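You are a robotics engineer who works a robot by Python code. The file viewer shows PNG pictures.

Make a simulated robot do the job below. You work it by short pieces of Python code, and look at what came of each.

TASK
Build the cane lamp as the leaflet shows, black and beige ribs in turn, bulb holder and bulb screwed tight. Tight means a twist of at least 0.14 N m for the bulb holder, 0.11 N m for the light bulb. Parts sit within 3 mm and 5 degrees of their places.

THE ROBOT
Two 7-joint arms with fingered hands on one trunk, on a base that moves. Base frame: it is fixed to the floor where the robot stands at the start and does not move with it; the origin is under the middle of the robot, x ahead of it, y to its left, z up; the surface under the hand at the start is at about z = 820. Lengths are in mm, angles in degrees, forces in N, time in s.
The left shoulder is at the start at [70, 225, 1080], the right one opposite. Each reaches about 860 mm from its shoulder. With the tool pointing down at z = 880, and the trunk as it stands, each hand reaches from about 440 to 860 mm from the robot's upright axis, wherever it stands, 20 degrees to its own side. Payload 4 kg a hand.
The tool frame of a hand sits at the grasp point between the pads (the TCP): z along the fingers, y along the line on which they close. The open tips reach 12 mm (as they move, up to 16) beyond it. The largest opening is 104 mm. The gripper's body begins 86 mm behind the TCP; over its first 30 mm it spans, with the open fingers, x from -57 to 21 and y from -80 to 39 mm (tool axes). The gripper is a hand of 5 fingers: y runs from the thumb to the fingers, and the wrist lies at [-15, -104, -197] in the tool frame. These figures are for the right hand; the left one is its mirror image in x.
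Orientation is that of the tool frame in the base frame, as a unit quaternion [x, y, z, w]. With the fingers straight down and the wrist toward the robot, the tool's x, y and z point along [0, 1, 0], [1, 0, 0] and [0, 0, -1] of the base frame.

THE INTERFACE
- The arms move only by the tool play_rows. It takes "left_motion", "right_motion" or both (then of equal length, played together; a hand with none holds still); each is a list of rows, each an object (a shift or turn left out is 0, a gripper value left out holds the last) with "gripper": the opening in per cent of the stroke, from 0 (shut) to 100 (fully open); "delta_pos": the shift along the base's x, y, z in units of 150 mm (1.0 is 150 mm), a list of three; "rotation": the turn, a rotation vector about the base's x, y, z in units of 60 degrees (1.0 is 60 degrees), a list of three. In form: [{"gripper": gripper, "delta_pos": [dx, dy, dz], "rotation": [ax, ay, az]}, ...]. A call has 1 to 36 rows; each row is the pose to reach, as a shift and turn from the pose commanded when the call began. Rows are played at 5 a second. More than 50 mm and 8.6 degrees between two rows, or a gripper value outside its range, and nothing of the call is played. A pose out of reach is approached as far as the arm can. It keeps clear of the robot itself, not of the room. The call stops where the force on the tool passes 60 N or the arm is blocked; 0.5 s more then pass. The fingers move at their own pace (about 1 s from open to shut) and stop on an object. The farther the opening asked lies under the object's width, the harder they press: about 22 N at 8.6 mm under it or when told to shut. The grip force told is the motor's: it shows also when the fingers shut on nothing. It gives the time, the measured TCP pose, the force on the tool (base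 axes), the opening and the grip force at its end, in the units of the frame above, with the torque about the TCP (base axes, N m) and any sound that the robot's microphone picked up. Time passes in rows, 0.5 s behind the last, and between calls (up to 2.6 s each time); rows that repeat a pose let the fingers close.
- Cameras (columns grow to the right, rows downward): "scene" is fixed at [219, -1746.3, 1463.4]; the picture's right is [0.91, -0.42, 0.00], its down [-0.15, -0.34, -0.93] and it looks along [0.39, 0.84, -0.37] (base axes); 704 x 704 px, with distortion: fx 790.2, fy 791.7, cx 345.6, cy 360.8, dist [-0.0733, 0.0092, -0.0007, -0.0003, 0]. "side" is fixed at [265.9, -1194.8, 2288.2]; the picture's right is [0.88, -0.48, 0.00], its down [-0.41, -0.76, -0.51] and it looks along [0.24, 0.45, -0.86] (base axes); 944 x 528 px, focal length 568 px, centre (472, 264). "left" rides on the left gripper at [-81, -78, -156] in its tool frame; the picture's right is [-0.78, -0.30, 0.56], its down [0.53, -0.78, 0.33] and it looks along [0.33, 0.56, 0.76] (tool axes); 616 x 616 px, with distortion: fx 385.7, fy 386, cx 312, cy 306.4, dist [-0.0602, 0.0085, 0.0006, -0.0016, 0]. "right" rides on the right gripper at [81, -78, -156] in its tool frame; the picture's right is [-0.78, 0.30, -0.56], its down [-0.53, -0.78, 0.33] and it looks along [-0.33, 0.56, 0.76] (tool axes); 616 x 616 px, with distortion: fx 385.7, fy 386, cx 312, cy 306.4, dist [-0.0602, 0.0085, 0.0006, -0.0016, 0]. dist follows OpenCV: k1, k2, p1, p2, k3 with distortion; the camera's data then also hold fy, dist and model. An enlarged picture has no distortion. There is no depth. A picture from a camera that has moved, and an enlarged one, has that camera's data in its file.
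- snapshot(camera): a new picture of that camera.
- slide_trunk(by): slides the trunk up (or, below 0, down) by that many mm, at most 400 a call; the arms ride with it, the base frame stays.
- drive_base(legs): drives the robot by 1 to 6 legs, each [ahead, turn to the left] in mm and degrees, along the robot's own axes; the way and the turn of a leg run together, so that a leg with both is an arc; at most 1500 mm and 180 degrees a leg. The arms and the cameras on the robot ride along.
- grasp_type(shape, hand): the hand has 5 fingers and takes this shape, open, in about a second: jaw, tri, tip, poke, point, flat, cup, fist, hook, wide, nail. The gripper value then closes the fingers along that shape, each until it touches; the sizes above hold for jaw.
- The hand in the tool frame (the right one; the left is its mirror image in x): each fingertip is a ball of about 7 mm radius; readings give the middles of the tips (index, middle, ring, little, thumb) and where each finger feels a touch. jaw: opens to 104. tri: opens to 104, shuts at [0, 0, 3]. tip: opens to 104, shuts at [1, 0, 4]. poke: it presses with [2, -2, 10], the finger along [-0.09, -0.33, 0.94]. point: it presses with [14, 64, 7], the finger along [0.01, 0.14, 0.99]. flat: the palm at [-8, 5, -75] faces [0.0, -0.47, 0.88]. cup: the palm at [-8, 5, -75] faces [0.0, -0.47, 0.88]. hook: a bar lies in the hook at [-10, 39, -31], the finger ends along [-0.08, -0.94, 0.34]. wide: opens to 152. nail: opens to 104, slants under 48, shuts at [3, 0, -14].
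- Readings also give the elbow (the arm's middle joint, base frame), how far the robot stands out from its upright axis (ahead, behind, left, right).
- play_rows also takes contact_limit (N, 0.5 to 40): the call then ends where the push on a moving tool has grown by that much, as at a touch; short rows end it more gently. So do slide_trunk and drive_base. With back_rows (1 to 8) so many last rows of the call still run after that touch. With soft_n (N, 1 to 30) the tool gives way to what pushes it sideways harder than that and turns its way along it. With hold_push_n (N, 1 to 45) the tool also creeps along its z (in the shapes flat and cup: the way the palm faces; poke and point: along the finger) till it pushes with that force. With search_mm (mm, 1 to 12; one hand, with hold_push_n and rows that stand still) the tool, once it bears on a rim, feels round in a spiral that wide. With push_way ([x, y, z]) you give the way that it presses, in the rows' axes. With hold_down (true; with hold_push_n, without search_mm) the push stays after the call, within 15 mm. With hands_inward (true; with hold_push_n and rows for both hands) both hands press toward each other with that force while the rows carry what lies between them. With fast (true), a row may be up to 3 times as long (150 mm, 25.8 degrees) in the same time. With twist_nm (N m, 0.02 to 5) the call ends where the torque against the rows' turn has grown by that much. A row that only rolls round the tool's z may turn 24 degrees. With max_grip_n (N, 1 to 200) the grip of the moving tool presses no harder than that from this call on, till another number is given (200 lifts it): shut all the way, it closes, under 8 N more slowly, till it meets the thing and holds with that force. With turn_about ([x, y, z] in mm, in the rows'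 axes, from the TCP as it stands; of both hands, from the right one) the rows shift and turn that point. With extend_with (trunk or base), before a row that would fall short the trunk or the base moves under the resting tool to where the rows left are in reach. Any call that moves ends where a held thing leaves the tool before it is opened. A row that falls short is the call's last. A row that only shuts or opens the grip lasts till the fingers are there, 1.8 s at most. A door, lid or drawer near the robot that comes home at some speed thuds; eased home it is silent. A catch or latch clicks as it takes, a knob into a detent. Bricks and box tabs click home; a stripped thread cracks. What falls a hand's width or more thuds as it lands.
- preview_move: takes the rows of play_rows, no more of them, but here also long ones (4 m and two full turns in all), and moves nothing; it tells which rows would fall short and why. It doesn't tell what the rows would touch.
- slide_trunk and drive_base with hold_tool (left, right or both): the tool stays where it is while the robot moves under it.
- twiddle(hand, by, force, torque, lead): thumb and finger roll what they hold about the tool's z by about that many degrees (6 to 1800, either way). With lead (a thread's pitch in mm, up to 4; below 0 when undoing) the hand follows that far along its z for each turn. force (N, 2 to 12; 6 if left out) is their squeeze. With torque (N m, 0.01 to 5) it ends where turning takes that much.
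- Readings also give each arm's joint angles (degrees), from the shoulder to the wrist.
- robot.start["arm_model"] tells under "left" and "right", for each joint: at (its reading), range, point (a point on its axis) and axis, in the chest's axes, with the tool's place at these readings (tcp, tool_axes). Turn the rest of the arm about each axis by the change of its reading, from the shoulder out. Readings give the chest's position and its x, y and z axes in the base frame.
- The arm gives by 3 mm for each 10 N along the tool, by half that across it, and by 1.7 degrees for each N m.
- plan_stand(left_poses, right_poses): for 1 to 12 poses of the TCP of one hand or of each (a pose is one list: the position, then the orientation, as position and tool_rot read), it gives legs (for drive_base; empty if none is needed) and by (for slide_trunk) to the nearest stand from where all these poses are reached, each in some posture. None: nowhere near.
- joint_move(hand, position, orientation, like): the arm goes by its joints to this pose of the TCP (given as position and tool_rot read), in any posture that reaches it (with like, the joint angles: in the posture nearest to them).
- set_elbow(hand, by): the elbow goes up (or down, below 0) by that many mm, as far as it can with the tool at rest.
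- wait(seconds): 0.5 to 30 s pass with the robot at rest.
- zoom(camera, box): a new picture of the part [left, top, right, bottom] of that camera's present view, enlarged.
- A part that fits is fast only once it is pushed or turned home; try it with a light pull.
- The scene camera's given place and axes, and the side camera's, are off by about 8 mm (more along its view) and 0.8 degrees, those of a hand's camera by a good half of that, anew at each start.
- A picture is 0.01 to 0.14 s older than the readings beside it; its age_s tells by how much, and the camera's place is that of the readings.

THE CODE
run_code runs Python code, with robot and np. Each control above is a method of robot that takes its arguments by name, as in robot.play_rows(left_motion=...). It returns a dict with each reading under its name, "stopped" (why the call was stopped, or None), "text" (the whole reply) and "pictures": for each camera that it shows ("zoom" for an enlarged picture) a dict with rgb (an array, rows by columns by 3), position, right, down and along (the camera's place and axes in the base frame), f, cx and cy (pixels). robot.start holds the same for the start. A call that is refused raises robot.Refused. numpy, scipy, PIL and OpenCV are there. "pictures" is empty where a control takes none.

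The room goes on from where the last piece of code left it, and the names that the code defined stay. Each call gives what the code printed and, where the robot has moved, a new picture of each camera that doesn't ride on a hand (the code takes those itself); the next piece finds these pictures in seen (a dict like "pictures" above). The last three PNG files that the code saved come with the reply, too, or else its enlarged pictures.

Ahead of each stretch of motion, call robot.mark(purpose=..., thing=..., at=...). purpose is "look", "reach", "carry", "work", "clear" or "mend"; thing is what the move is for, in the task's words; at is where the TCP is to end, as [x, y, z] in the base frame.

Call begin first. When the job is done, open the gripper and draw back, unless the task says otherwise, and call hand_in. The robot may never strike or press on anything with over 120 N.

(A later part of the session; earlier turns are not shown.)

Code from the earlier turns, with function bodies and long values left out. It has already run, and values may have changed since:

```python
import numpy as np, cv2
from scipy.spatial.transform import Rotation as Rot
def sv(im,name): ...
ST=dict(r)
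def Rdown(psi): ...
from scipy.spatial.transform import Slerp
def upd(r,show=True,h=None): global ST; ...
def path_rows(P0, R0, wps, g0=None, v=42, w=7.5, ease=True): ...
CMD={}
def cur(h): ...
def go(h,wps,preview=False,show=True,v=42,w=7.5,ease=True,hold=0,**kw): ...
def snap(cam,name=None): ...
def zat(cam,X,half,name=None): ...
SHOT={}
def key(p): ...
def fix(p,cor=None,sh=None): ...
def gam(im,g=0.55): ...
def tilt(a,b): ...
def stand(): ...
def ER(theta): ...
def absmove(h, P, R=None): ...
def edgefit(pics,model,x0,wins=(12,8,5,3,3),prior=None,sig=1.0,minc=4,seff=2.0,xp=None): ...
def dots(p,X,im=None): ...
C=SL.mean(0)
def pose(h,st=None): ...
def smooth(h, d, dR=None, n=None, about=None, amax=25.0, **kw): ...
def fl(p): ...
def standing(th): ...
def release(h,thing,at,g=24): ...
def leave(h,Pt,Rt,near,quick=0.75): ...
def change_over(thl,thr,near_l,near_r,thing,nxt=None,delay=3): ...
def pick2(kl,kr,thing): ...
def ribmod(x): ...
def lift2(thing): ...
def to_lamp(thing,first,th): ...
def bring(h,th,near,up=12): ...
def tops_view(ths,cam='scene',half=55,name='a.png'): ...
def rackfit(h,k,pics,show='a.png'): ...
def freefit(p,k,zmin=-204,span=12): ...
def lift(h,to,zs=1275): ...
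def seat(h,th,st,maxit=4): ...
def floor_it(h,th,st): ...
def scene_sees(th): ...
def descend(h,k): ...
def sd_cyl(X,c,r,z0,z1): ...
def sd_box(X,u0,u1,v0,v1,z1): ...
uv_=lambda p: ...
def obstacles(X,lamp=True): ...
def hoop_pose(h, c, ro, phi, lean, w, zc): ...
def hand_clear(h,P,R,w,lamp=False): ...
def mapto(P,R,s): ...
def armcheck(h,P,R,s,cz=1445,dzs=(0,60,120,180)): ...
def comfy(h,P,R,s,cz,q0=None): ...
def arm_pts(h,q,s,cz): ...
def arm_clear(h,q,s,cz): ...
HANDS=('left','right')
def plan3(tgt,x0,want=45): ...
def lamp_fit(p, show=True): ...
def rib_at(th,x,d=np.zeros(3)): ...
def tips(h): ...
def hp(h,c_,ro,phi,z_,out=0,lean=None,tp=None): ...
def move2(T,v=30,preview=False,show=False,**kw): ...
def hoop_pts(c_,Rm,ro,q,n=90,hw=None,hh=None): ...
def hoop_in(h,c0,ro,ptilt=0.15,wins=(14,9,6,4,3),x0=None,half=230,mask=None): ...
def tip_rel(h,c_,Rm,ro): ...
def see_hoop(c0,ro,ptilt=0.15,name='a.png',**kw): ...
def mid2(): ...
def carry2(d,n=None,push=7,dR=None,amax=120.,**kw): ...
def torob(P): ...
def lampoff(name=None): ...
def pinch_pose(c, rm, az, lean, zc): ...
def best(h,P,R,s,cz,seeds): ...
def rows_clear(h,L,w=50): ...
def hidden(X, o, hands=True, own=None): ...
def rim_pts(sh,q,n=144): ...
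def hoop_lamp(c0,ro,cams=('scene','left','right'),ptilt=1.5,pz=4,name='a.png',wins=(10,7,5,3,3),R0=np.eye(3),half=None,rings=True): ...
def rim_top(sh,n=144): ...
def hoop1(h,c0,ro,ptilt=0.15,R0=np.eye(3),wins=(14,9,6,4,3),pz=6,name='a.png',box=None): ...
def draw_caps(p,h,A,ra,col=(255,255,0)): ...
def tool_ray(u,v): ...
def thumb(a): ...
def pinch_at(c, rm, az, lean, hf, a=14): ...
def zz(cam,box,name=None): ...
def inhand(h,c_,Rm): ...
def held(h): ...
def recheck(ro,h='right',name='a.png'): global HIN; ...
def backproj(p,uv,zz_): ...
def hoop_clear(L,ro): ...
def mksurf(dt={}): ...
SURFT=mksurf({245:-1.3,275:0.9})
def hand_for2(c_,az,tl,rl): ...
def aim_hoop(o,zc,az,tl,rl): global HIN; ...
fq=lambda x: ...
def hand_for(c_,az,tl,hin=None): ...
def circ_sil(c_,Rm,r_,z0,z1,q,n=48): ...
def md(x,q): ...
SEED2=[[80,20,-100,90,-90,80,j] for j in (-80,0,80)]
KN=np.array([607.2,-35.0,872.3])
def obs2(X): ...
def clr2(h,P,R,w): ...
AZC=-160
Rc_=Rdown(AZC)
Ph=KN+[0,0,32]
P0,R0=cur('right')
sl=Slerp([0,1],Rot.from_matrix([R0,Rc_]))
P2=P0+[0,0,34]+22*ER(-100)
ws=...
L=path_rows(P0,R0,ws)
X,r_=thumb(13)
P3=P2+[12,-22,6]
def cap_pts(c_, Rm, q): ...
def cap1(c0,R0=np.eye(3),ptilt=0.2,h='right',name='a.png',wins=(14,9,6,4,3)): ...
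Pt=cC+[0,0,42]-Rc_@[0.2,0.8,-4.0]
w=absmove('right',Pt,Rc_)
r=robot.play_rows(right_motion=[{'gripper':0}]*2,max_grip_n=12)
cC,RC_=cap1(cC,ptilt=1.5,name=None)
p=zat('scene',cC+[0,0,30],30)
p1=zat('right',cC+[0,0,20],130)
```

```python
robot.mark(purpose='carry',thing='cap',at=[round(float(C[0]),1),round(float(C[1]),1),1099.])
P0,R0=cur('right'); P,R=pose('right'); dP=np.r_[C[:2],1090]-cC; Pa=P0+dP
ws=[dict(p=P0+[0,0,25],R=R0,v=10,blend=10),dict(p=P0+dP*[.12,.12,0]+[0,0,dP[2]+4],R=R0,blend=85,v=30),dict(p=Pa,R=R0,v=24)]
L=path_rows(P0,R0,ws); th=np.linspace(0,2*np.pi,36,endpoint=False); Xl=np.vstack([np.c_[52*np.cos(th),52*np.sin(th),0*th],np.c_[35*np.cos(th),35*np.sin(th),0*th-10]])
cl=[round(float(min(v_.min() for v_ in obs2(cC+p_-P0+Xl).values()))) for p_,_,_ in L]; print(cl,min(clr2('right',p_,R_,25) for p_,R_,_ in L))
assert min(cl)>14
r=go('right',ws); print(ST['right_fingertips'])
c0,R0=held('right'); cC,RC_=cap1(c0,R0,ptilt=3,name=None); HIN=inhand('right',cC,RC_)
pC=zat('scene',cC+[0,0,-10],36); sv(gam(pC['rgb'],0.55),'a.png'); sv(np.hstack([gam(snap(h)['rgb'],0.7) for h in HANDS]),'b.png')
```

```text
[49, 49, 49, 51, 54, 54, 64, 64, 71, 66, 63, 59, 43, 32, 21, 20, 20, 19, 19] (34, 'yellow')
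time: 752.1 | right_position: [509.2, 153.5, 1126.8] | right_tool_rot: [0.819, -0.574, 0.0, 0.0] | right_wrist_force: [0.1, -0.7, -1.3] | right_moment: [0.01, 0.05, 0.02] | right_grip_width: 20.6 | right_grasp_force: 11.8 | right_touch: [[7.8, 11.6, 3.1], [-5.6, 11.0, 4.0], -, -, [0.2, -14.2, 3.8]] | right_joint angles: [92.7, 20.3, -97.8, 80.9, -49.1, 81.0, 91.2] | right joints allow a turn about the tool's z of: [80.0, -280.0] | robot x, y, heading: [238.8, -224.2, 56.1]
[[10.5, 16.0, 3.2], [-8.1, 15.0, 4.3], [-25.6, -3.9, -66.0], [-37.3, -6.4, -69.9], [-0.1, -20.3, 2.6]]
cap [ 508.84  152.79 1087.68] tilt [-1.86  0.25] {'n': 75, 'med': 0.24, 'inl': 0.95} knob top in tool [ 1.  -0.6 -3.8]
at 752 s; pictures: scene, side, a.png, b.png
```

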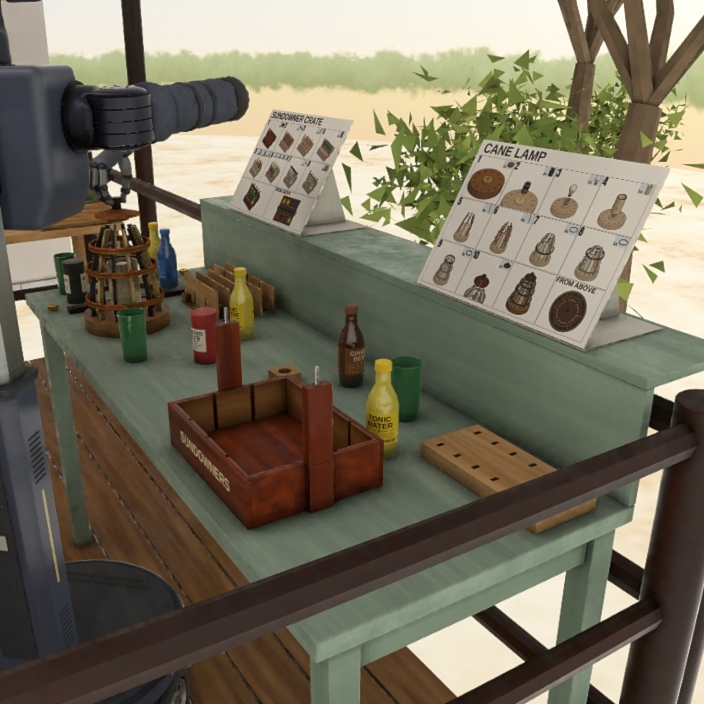

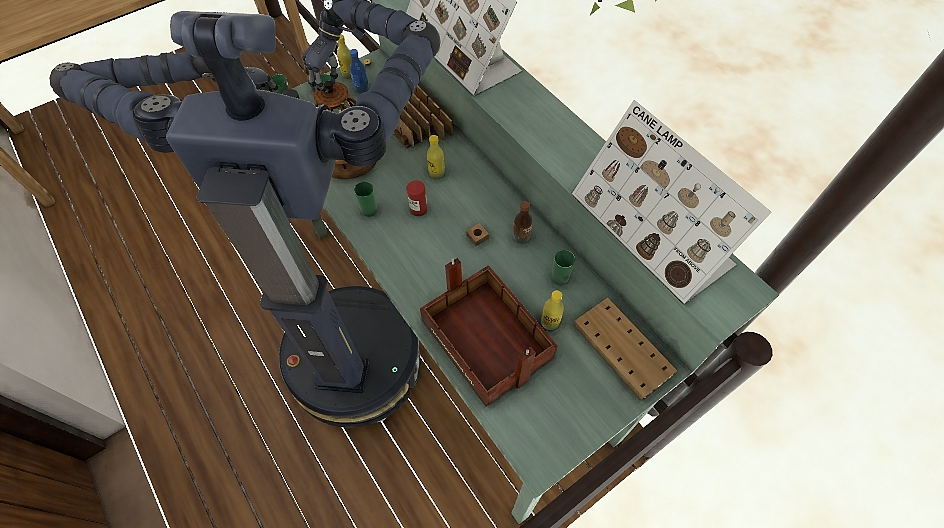

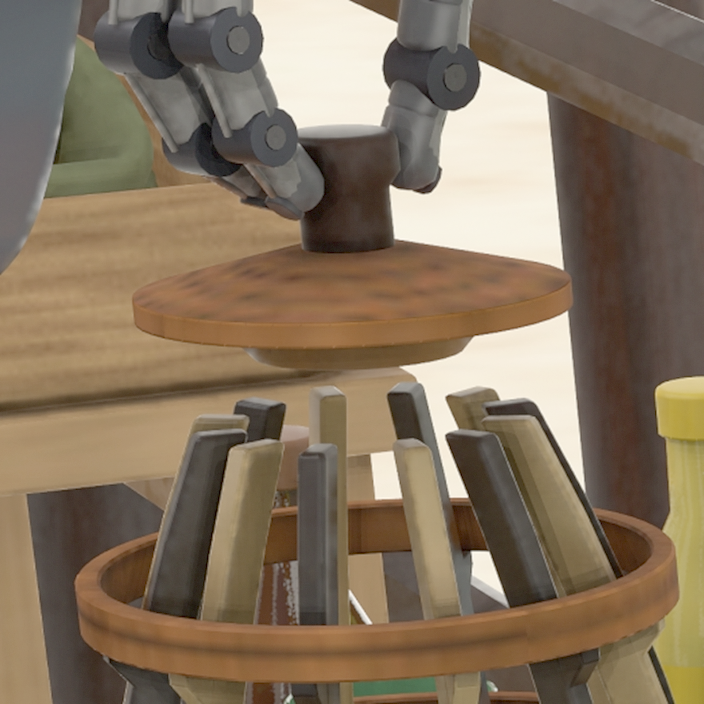

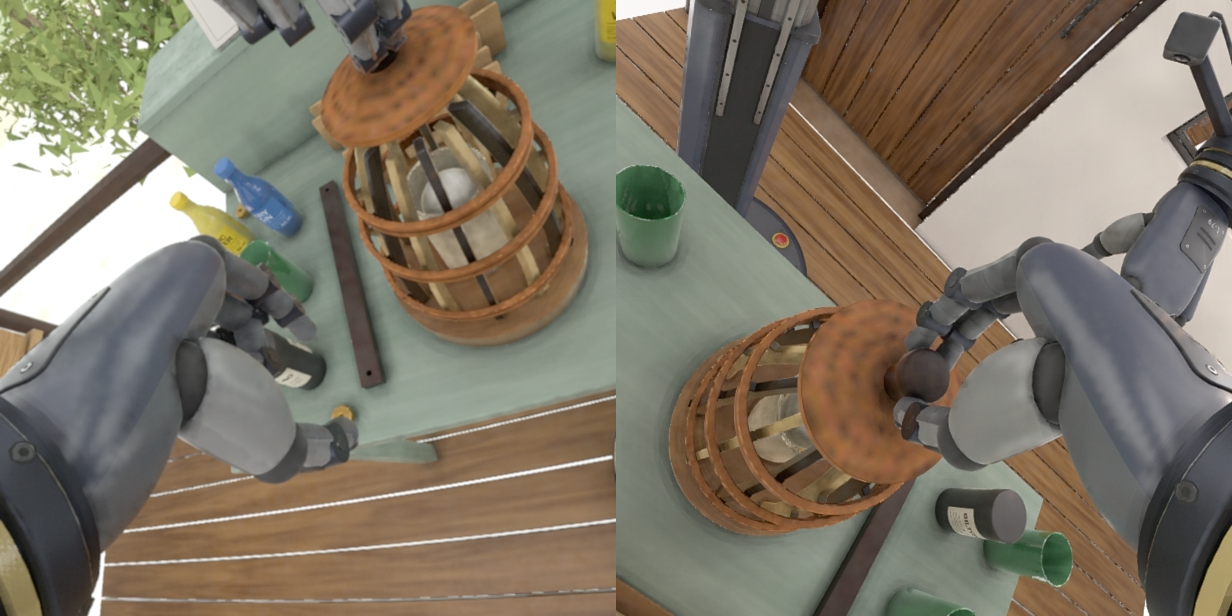

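```python
def cap_lamp(c0,cams=('scene','left','right'),ptilt=2,pz=4,name='a.png',wins=(10,7,5,3,3),R0=np.eye(3)):
    c0=np.array(c0,float); pics=[]
    for cam in cams:
        mid=(c0+C)/2+[0,0,15]; q=fix(snap(cam)); dist=np.linalg.norm(q['position']-mid)
        p=zat(cam,mid,{'scene':80,'side':50}.get(cam,min(300,386*160/dist))); SHOT.pop(key(p),None); pics.append(p)
    Ms={}
    def capshade(X,o_):
        t=(c0[2]+4-X[:,2])/(o_[2]-X[:,2]); return np.linalg.norm((X+t[:,None]*(o_-X)-c0)[:,:2],axis=1)<56
    for i,p in enumerate(pics):
        q=fix(p); Xh,_,Mh=cap_pts(c0,R0,q); Xr,_,far=rim_pts(np.zeros(3),q); Xt=rim_top(0)[0]
        Ms[p['cam']]=(i,np.r_[Mh&~hidden(Xh,q['position']),~hidden(Xr,q['position'])&far&~capshade(Xr,q['position']),~hidden(Xt,q['position'])&~far&~capshade(Xt,q['position'])])
    def md(x,q):
        i,M=Ms[q['cam']]; sh=x[5+3*i:8+3*i]; Xh,Th,_=cap_pts(c0+x[:3]+sh,tilt(x[3],x[4])@R0,q); Xr,Tr,_=rim_pts(sh,q); Xt,Tt=rim_top(sh)
        return np.vstack([Xh,Xr,Xt]),np.vstack([Th,Tr,Tt]),M
    pr=np.r_[6,6,pz,ptilt,ptilt,np.concatenate([[3,3,1.5] if c in HANDS else [1.5,1.5,1.] for c in cams])]
    x,inf=edgefit(pics,md,np.zeros(len(pr)),wins=wins,prior=pr,minc=3); ims=[]
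    for p in pics:
        X,_,M=md(x,fix(p)); im=dots(p,X[M],gam(p['rgb'],0.75)); ims.append(cv2.resize(im,(int(im.shape[1]*616/im.shape[0]),616)))
    if name: sv(np.hstack(ims),name)
    c_=c0+x[:3]; Rm=tilt(x[3],x[4])@R0; tl=np.degrees(Rot.from_matrix(Rm).as_rotvec())[:2]
    print('cap off axis',(c_-C)[:2].round(2),'z',c_[2].round(2),'tilt',tl.round(2),'| shifts',x[5:].round(1).reshape(-1,3).tolist(),inf); return c_,Rm,dict(zip(cams,x[5:].reshape(-1,3)))
o=cap_lamp(cC,R0=RC_)
for z0,ro in ((1014.2,71.9),(959.5,85),(885,94)): hoop_lamp(np.r_[C[:2],z0],ro,ptilt=0.7,name=None)
```

```text
cap off axis [ 0.13 -0.95] z 1089.53 tilt [-1.01  0.23] | shifts [[0.1, 0.7, -0.1], [-3.6, -1.0, 1.7], [-0.6, 0.0, -1.0]] {'n': 448, 'med': 0.49, 'inl': 0.85}
hoop off axis [-0.89 -0.59] z 1014.46 tilt [ 0.18 -0.05] | shifts [[0.1, -0.0, 0.2], [1.6, -0.9, 1.6], [-0.3, 0.3, -0.4]] {'n': 816, 'med': 0.5, 'inl': 0.93}
hoop off axis [-1.09  0.97] z 959.63 tilt [ 0.21 -0.02] | shifts [[0.2, 0.3, 0.1], [1.8, -0.9, 1.3], [-0.4, 0.1, -1.6]] {'n': 719, 'med': 0.49, 'inl': 0.93}
hoop off axis [-0.66  1.96] z 884.93 tilt [-0.11  0.06] | shifts [[0.0, -0.1, 0.2], [1.6, -0.8, 1.1], [-0.3, 0.1, -2.0]] {'n': 643, 'med': 0.49, 'inl': 0.93}
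at 752 s; pictures: a.png
```

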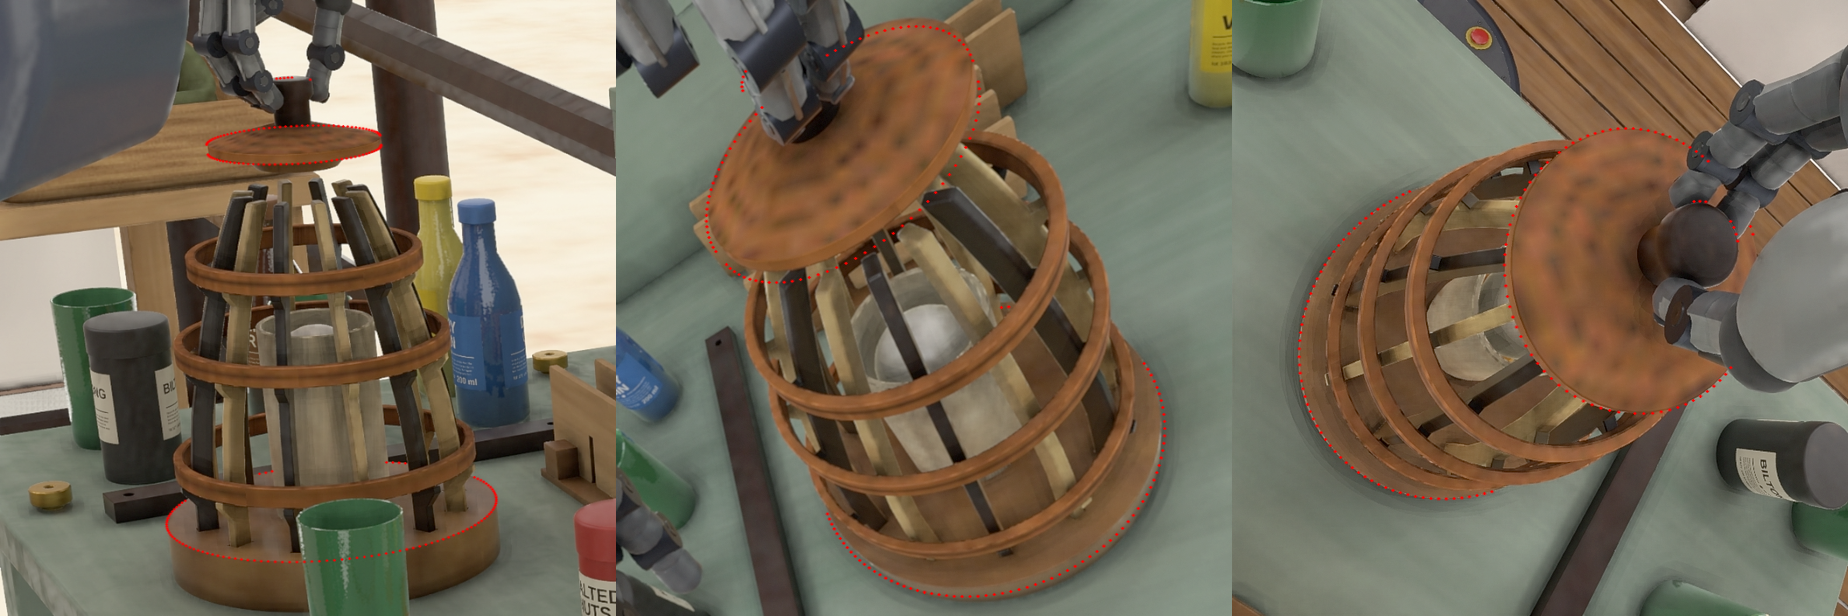

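```python
P,R=pose('right'); dR=tilt(1.3,-0.2); ab=cC-P
r=smooth('right',[0.2,0.9,-23.5],dR=dR,about=ab,amax=60,contact_limit=3); upd(r,True,'right')
c0,R0=held('right'); o=cap_lamp(c0+[0.4,0,1.5],R0=R0,cams=('scene','right'))
pC=zat('scene',np.r_[C[:2],1065],36); sv(gam(pC['rgb'],0.55),'b.png')
```

```text
time: 754.0 | right_position: [509.9, 155.0, 1105.2] | right_tool_rot: [0.819, -0.573, -0.007, -0.008] | right_wrist_force: [-0.1, -0.8, 0.0] | right_moment: [0.0, 0.03, 0.03] | right_grip_width: 20.6 | right_grasp_force: 11.7 | right_touch: [[8.2, 11.8, 3.1], [-6.4, 11.2, 4.0], -, -, [-0.4, -14.1, 2.9]] | right_joint angles: [90.8, 20.8, -98.6, 81.6, -50.9, 78.5, 89.9] | right joints allow a turn about the tool's z of: [70.0, -280.0] | robot x, y, heading: [238.8, -224.2, 56.1]
cap off axis [ 0.74 -0.79] z 1067.75 tilt [-0.23  0.5 ] | shifts [[0.2, 0.3, 0.1], [-0.9, -0.2, -0.5]] {'n': 327, 'med': 0.26, 'inl': 0.94}
at 754 s; pictures: scene, side, a.png, b.png
```

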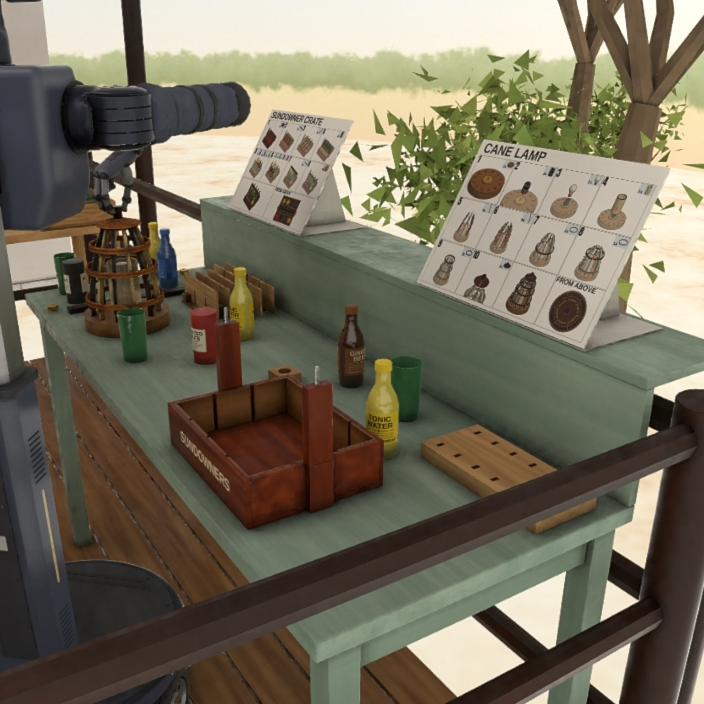

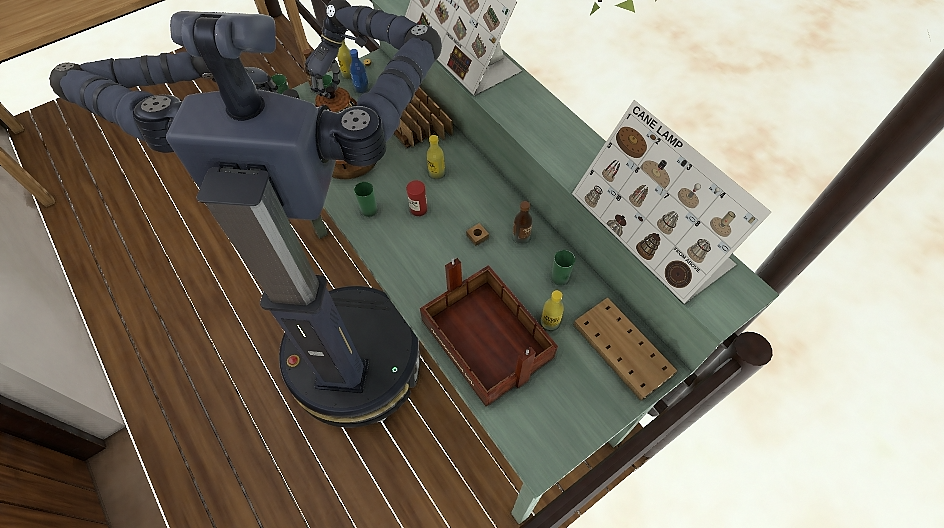

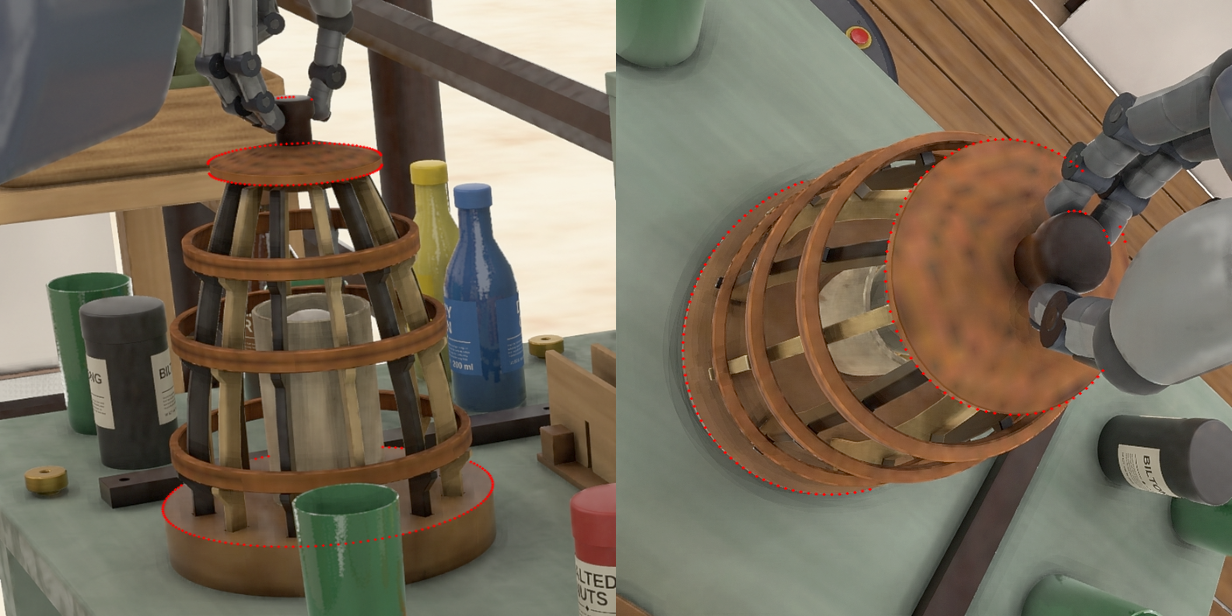

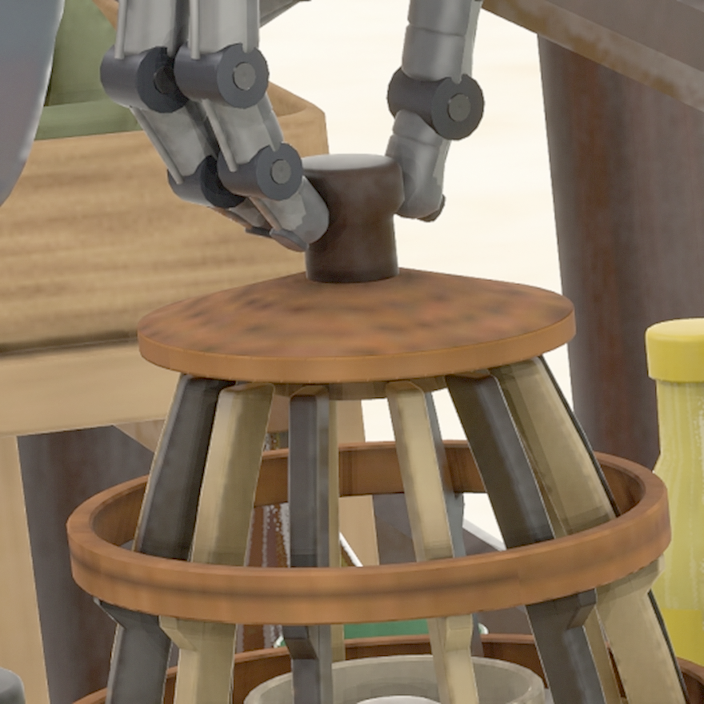

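```python
HIN=inhand('right',o[0]+o[2]['right'],o[1])
robot.mark(purpose='work',thing='cap',at=[round(float(C[0]),1),round(float(C[1]),1),1098.])
dd_=np.array([-0.6,0.7,-2.0]); rows=[{'delta_pos':(dd_*u_/150).tolist()} for u_ in (0.5,1)]+[{'delta_pos':(dd_/150).tolist()}]*7
r=robot.play_rows(right_motion=rows,hold_push_n=4,push_way=[0,0,-1]); CMD.pop('right',None); upd(r,True,'right')
c0,R0=held('right'); o=cap_lamp(np.r_[C[:2],c0[2]+1],R0=R0,cams=('scene','right'))
pC=zat('scene',np.r_[C[:2],1065],36); sv(gam(pC['rgb'],0.55),'b.png')
```

```text
time: 756.0 | right_position: [507.8, 154.8, 1100.2] | right_tool_rot: [0.819, -0.573, -0.007, -0.009] | right_wrist_force: [0.1, -0.9, 3.1] | right_mean force: [-0.05, -0.35, 3.39] | right_moment: [-0.03, -0.01, 0.03] | right_grip_width: 21.3 | right_grasp_force: 12.2 | right_touch: [[7.7, 11.8, 2.8], [-5.9, 11.6, 3.3], -, -, [0.4, -14.0, 3.4]] | right_joint angles: [90.4, 20.5, -98.8, 81.3, -51.3, 78.1, 89.7] | right joints allow a turn about the tool's z of: [70.0, -280.0] | robot x, y, heading: [238.8, -224.2, 56.1]
cap off axis [-0.36  0.65] z 1063.62 tilt [0.33 0.01] | shifts [[0.2, 0.3, 0.1], [0.0, -1.1, -0.9]] {'n': 327, 'med': 0.27, 'inl': 0.94}
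at 756 s; pictures: scene, side, a.png, b.png
```

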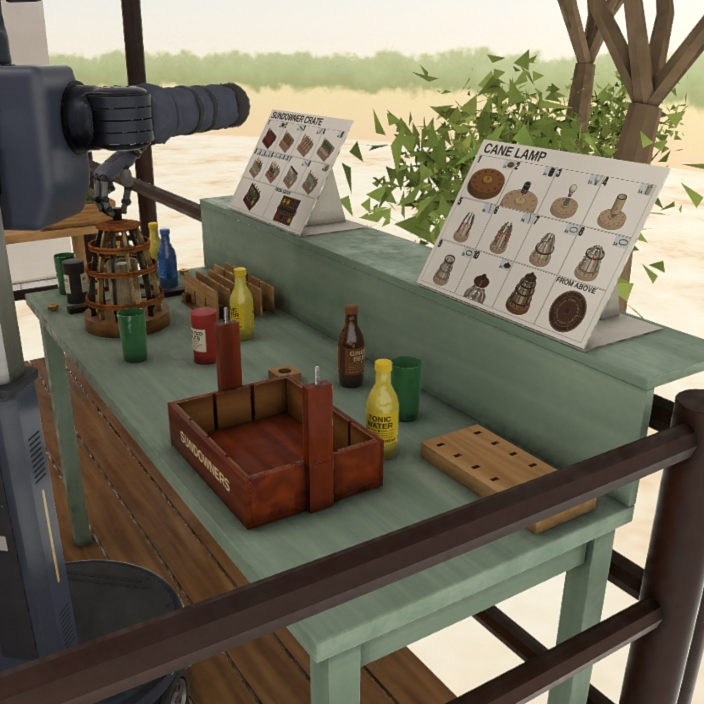

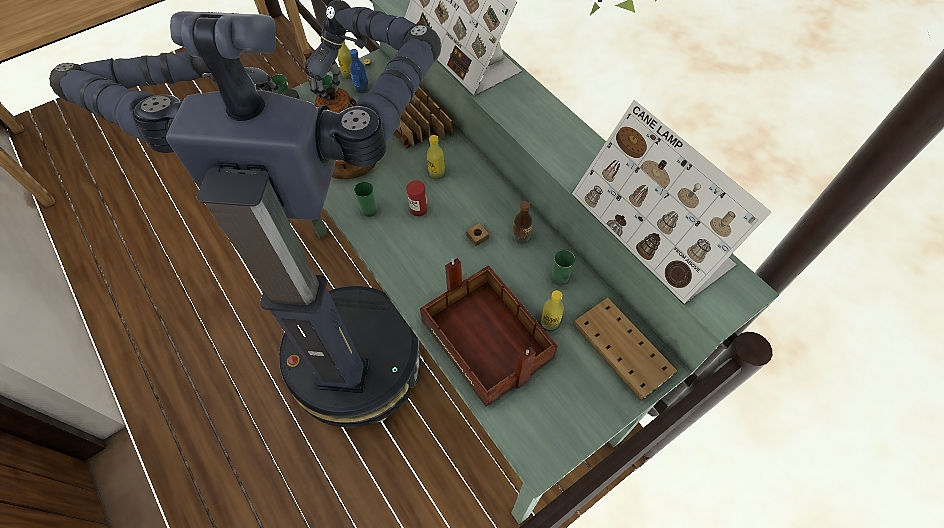

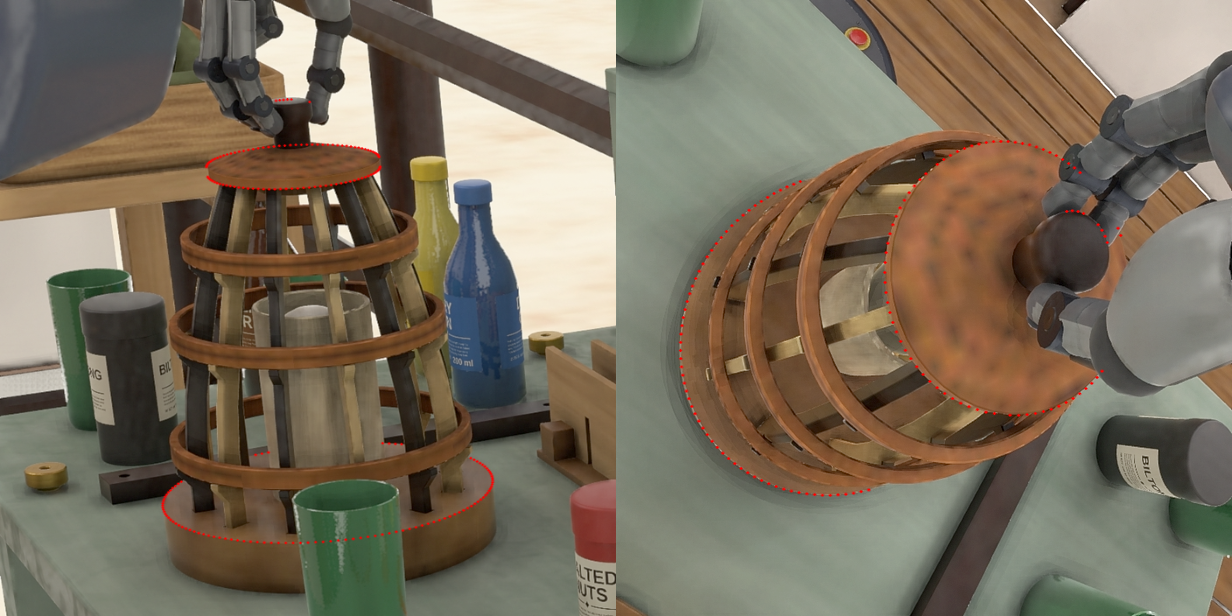

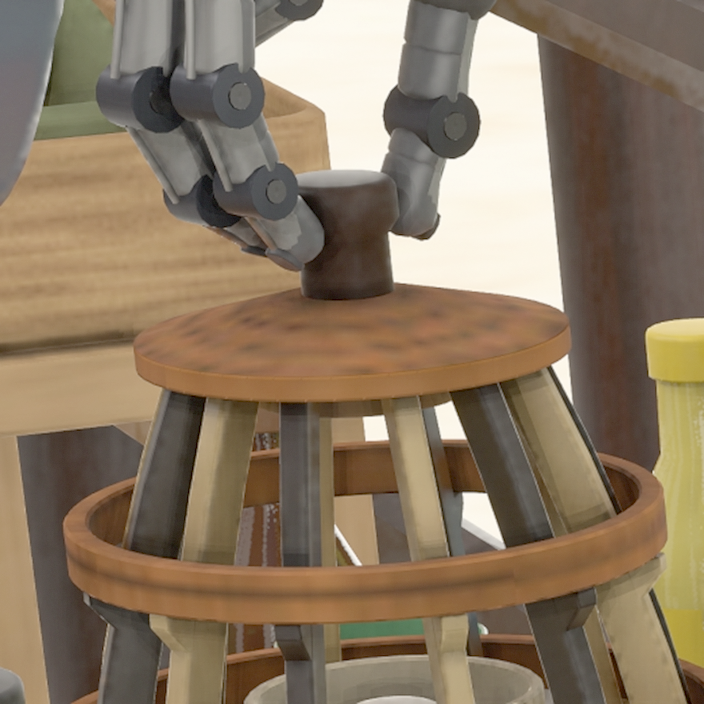

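```python
ims=[]
for th in (175,260,345):
    p=zat('scene',C+42*ER(th)+[0,0,206],12); ims.append(cv2.resize(gam(p['rgb'],0.5),(600,600)))
sv(np.hstack(ims),'a.png')
for z0,ro in ((1014.2,71.9),(959.5,85),(885,94)): hoop_lamp(np.r_[C[:2],z0],ro,ptilt=0.7,name=None)
```

```text
hoop off axis [-1.34  0.04] z 1014.53 tilt [0.19 0.01] | shifts [[0.1, -0.0, 0.2], [1.3, -0.7, 1.6], [0.3, -1.0, -0.5]] {'n': 820, 'med': 0.5, 'inl': 0.92}
hoop off axis [-1.69  1.11] z 959.43 tilt [0.17 0.04] | shifts [[0.2, 0.1, 0.1], [1.6, -0.6, 1.1], [0.2, -1.1, -1.7]] {'n': 697, 'med': 0.49, 'inl': 0.93}
hoop off axis [-0.75  1.5 ] z 884.67 tilt [-0.09  0.06] | shifts [[0.1, -0.1, 0.2], [1.4, -0.5, 1.1], [0.3, -1.1, -1.9]] {'n': 652, 'med': 0.5, 'inl': 0.92}
at 756 s; pictures: a.png
```

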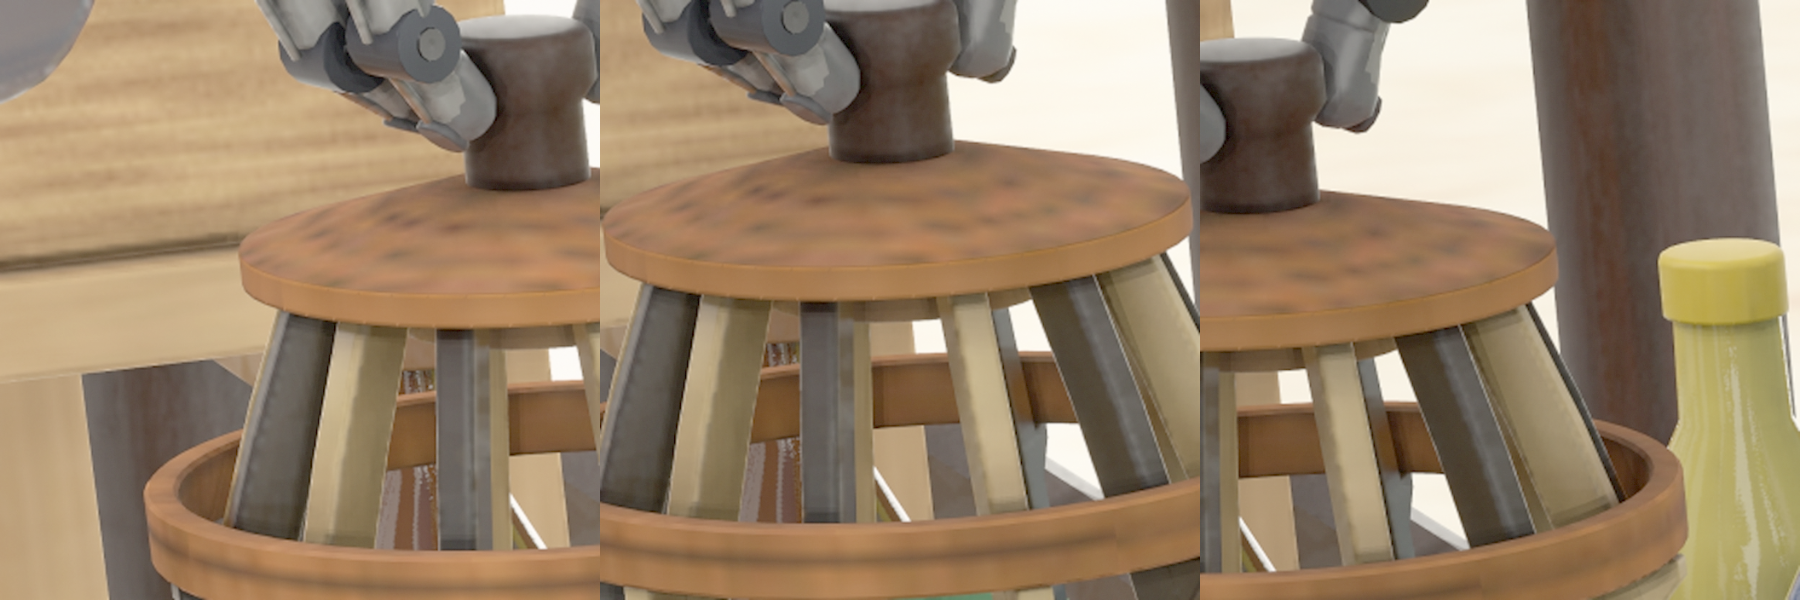

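```python
P0,R0=cur('right'); Pe=P0+[40,-165,45]
release('right','cap',Pe,g=46)
P0,R0=cur('right')
ws=[dict(p=P0+[0,0,38],R=R0,v=12,blend=14,g=46),dict(p=P0+[10,-45,48],R=R0,v=25,blend=20,g=46),dict(p=Pe,R=R0,v=32,g=100)]
L=path_rows(P0,R0,ws); print([(np.round(p_-P0).tolist(),g_) for p_,_,g_ in L]); print(best('right',Pe,R0,stand(),stand()[3],SEED2))
for k_ in range(len(L)): pass
r=go('right',ws)
o=cap_lamp(np.r_[C[:2],1063.5],cams=('scene','right'),ptilt=1,name=None)
for z0,ro in ((1014.4,71.9),(959.5,85),(884.8,94)): hoop_lamp(np.r_[C[:2],z0],ro,ptilt=0.7,name=None,cams=('scene','left'))
p=zat('scene',C+[0,0,110],78); sv(gam(p['rgb'],0.7),'a.png'); sv(np.hstack([gam(snap(h)['rgb'],0.7) for h in HANDS]),'b.png')
```

```text
opened 47.9 [0.1, -0.3, -0.2] [509.5, 155.7, 1098.6] [9.2, 29.9, 4.0] [0.3, -32.4, 2.6]
[([0.0, 0.0, 3.0], 46), ([0.0, 0.0, 13.0], 46), ([0.0, -0.0, 24.0], 46), ([1.0, -3.0, 35.0], 46), ([5.0, -23.0, 43.0], 46), ([10.0, -45.0, 47.0], 100), ([17.0, -74.0, 48.0], 100), ([24.0, -103.0, 47.0], 100), ([31.0, -131.0, 47.0], 100), ([38.0, -157.0, 47.0], 100), ([40.0, -166.0, 47.0], 100)]
(28, 0, [90, 50, -91, 116, -54, 81, 99])
time: 760.4 | right_position: [550.1, -11.4, 1145.0] | right_tool_rot: [0.818, -0.575, -0.007, -0.008] | right_wrist_force: [-0.7, -0.1, 0.5] | right_moment: [-0.01, -0.01, 0.05] | right_grip_width: 102.4 | right_grasp_force: 0.0 | right_joint angles: [96.5, 50.2, -98.8, 116.9, -51.6, 77.4, 96.2] | right joints allow a turn about the tool's z of: [70.0, -170.0] | robot x, y, heading: [238.8, -224.2, 56.1]
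cap off axis [ 0.93 -0.51] z 1063.66 tilt [ 0.06 -0.2 ] | shifts [[0.0, 0.5, 0.0], [-0.4, -1.3, -0.8]] {'n': 345, 'med': 0.26, 'inl': 0.94}
hoop off axis [-0.96 -0.53] z 1014.48 tilt [0.16 0.02] | shifts [[0.3, -0.1, 0.2], [1.4, -0.3, 1.6]] {'n': 565, 'med': 0.49, 'inl': 0.93}
hoop off axis [-1.27  0.77] z 959.33 tilt [0.1  0.11] | shifts [[0.1, 0.2, 0.1], [1.6, -0.3, 1.0]] {'n': 508, 'med': 0.49, 'inl': 0.95}
hoop off axis [-0.77  1.36] z 884.7 tilt [-0.11  0.13] | shifts [[0.2, -0.2, 0.2], [1.4, -0.3, 1.2]] {'n': 488, 'med': 0.47, 'inl': 0.92}
at 760 s; pictures: scene, side, a.png, b.png
```

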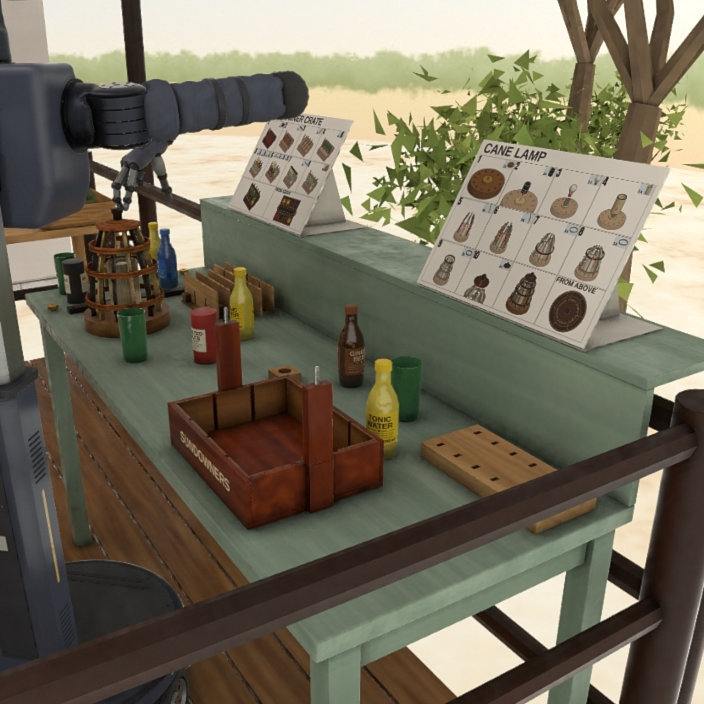

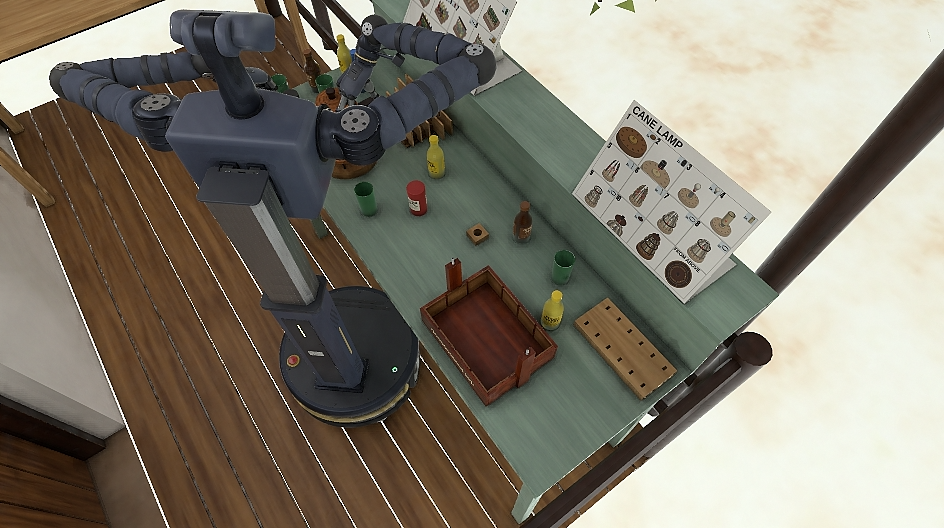

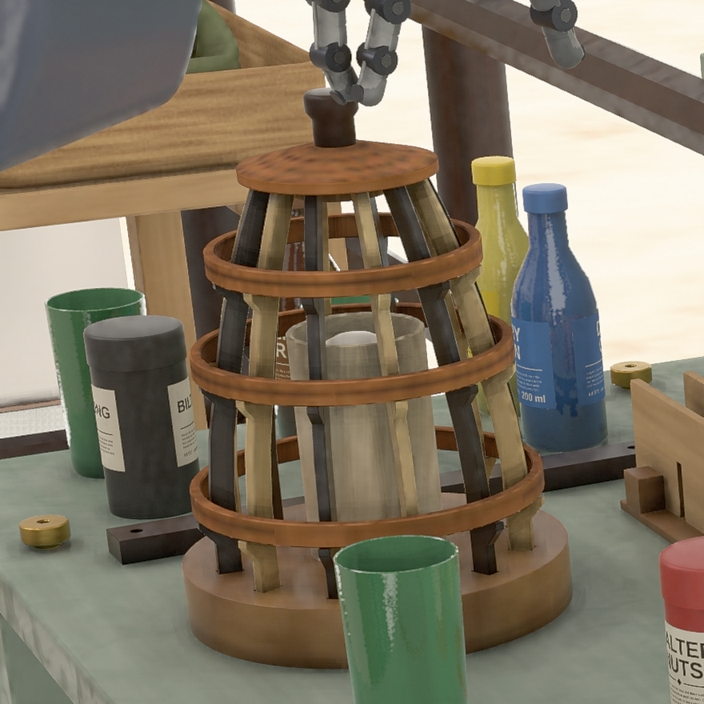

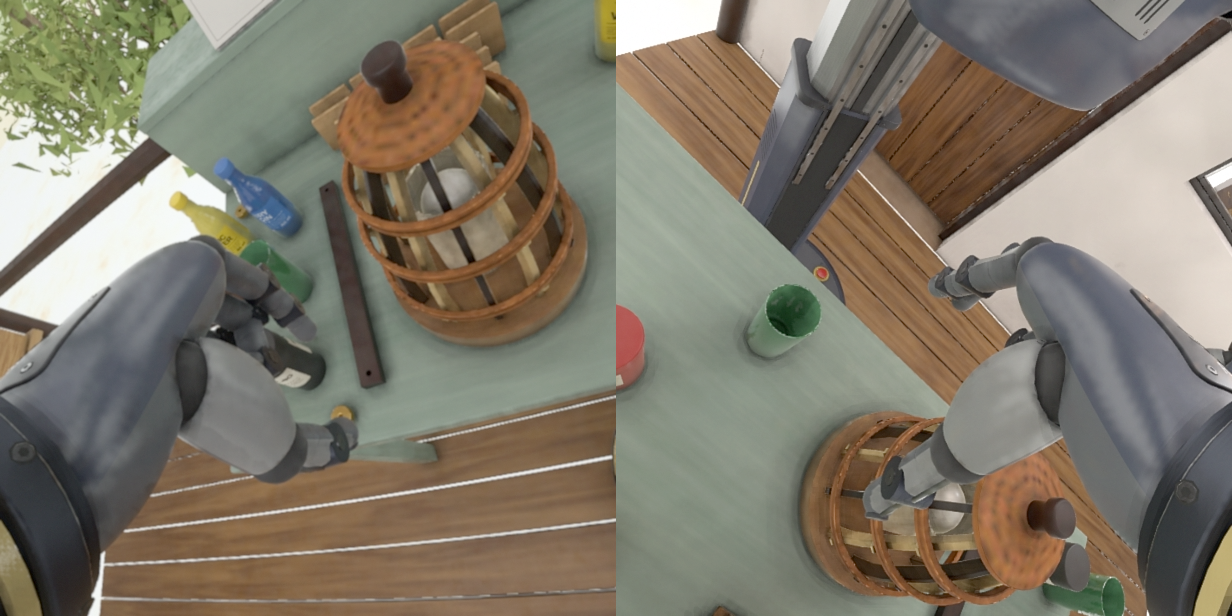

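```python
a0=robot.start['pictures']['scene']['rgb']; a1=snap('scene')['rgb']; sv(np.hstack([a0[170:600],a1[170:600]]),'a.png')
b0=robot.start['pictures']['side']['rgb']; b1=snap('side')['rgb']; sv(np.hstack([cv2.resize(b[0:480,230:760],None,fx=1.5,fy=1.5) for b in (b0,b1)]),'b.png')
sv(zz('scene',[415,130,675,360])['rgb'],'c.png')
for h in HANDS: print(h,clr2(h,*pose(h),ST[h+'_grip_width']),ST[h+'_grip_width'])
```

```text
left (104, 'lamp') 45.6
right (141, 'lamp') 102.4
at 760 s; pictures: a.png, b.png, c.png
```

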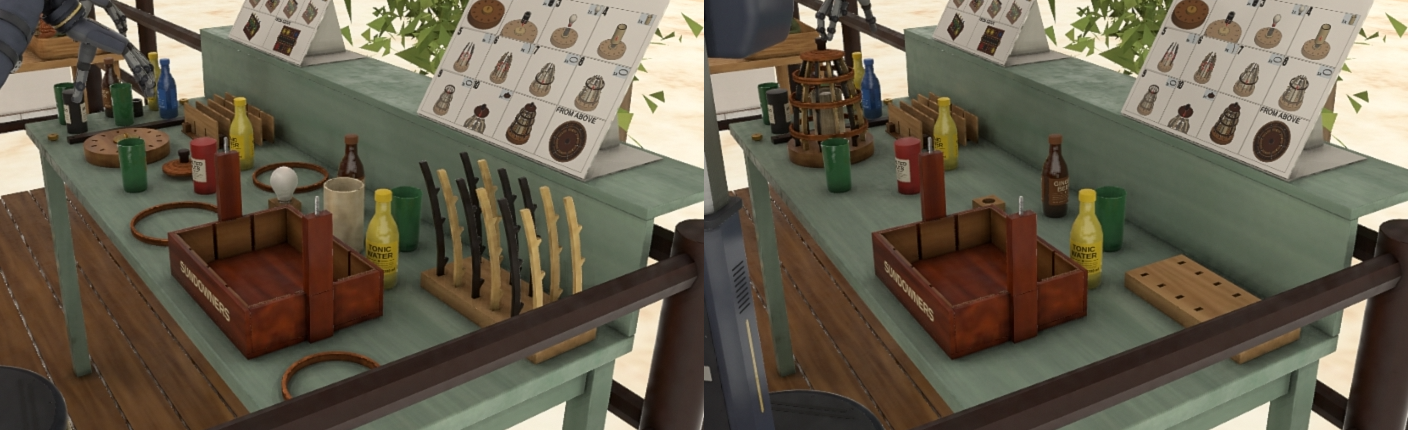

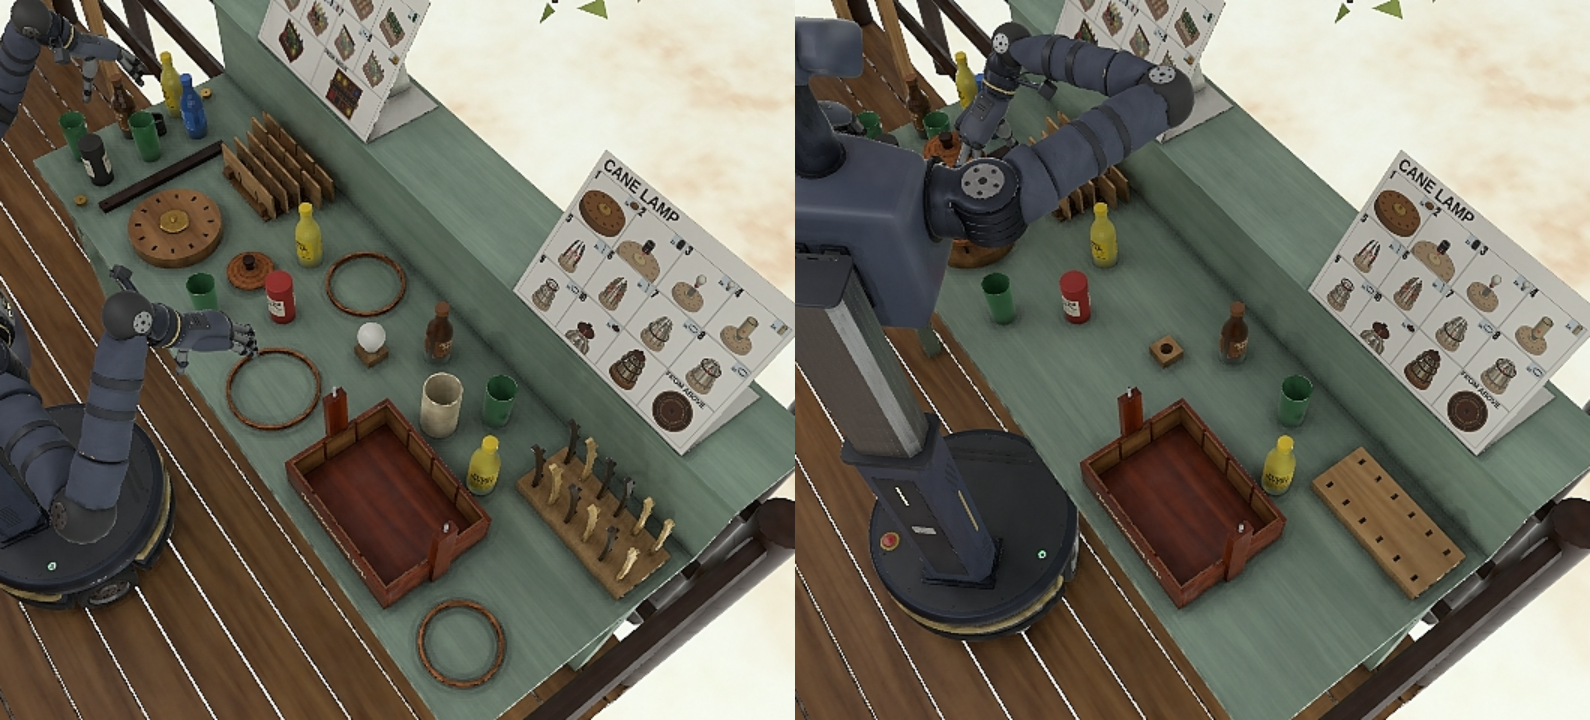

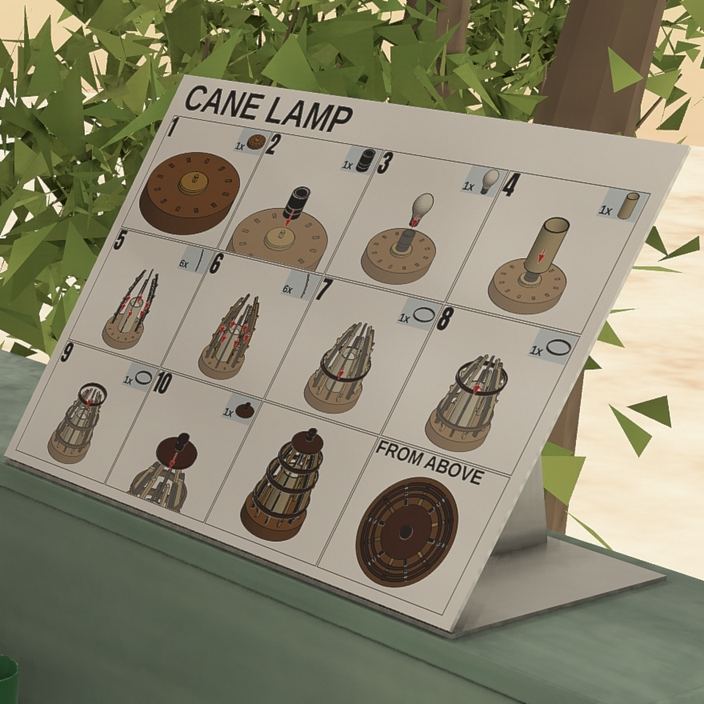

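Request:
hand_in()

```text
Handed in.
```

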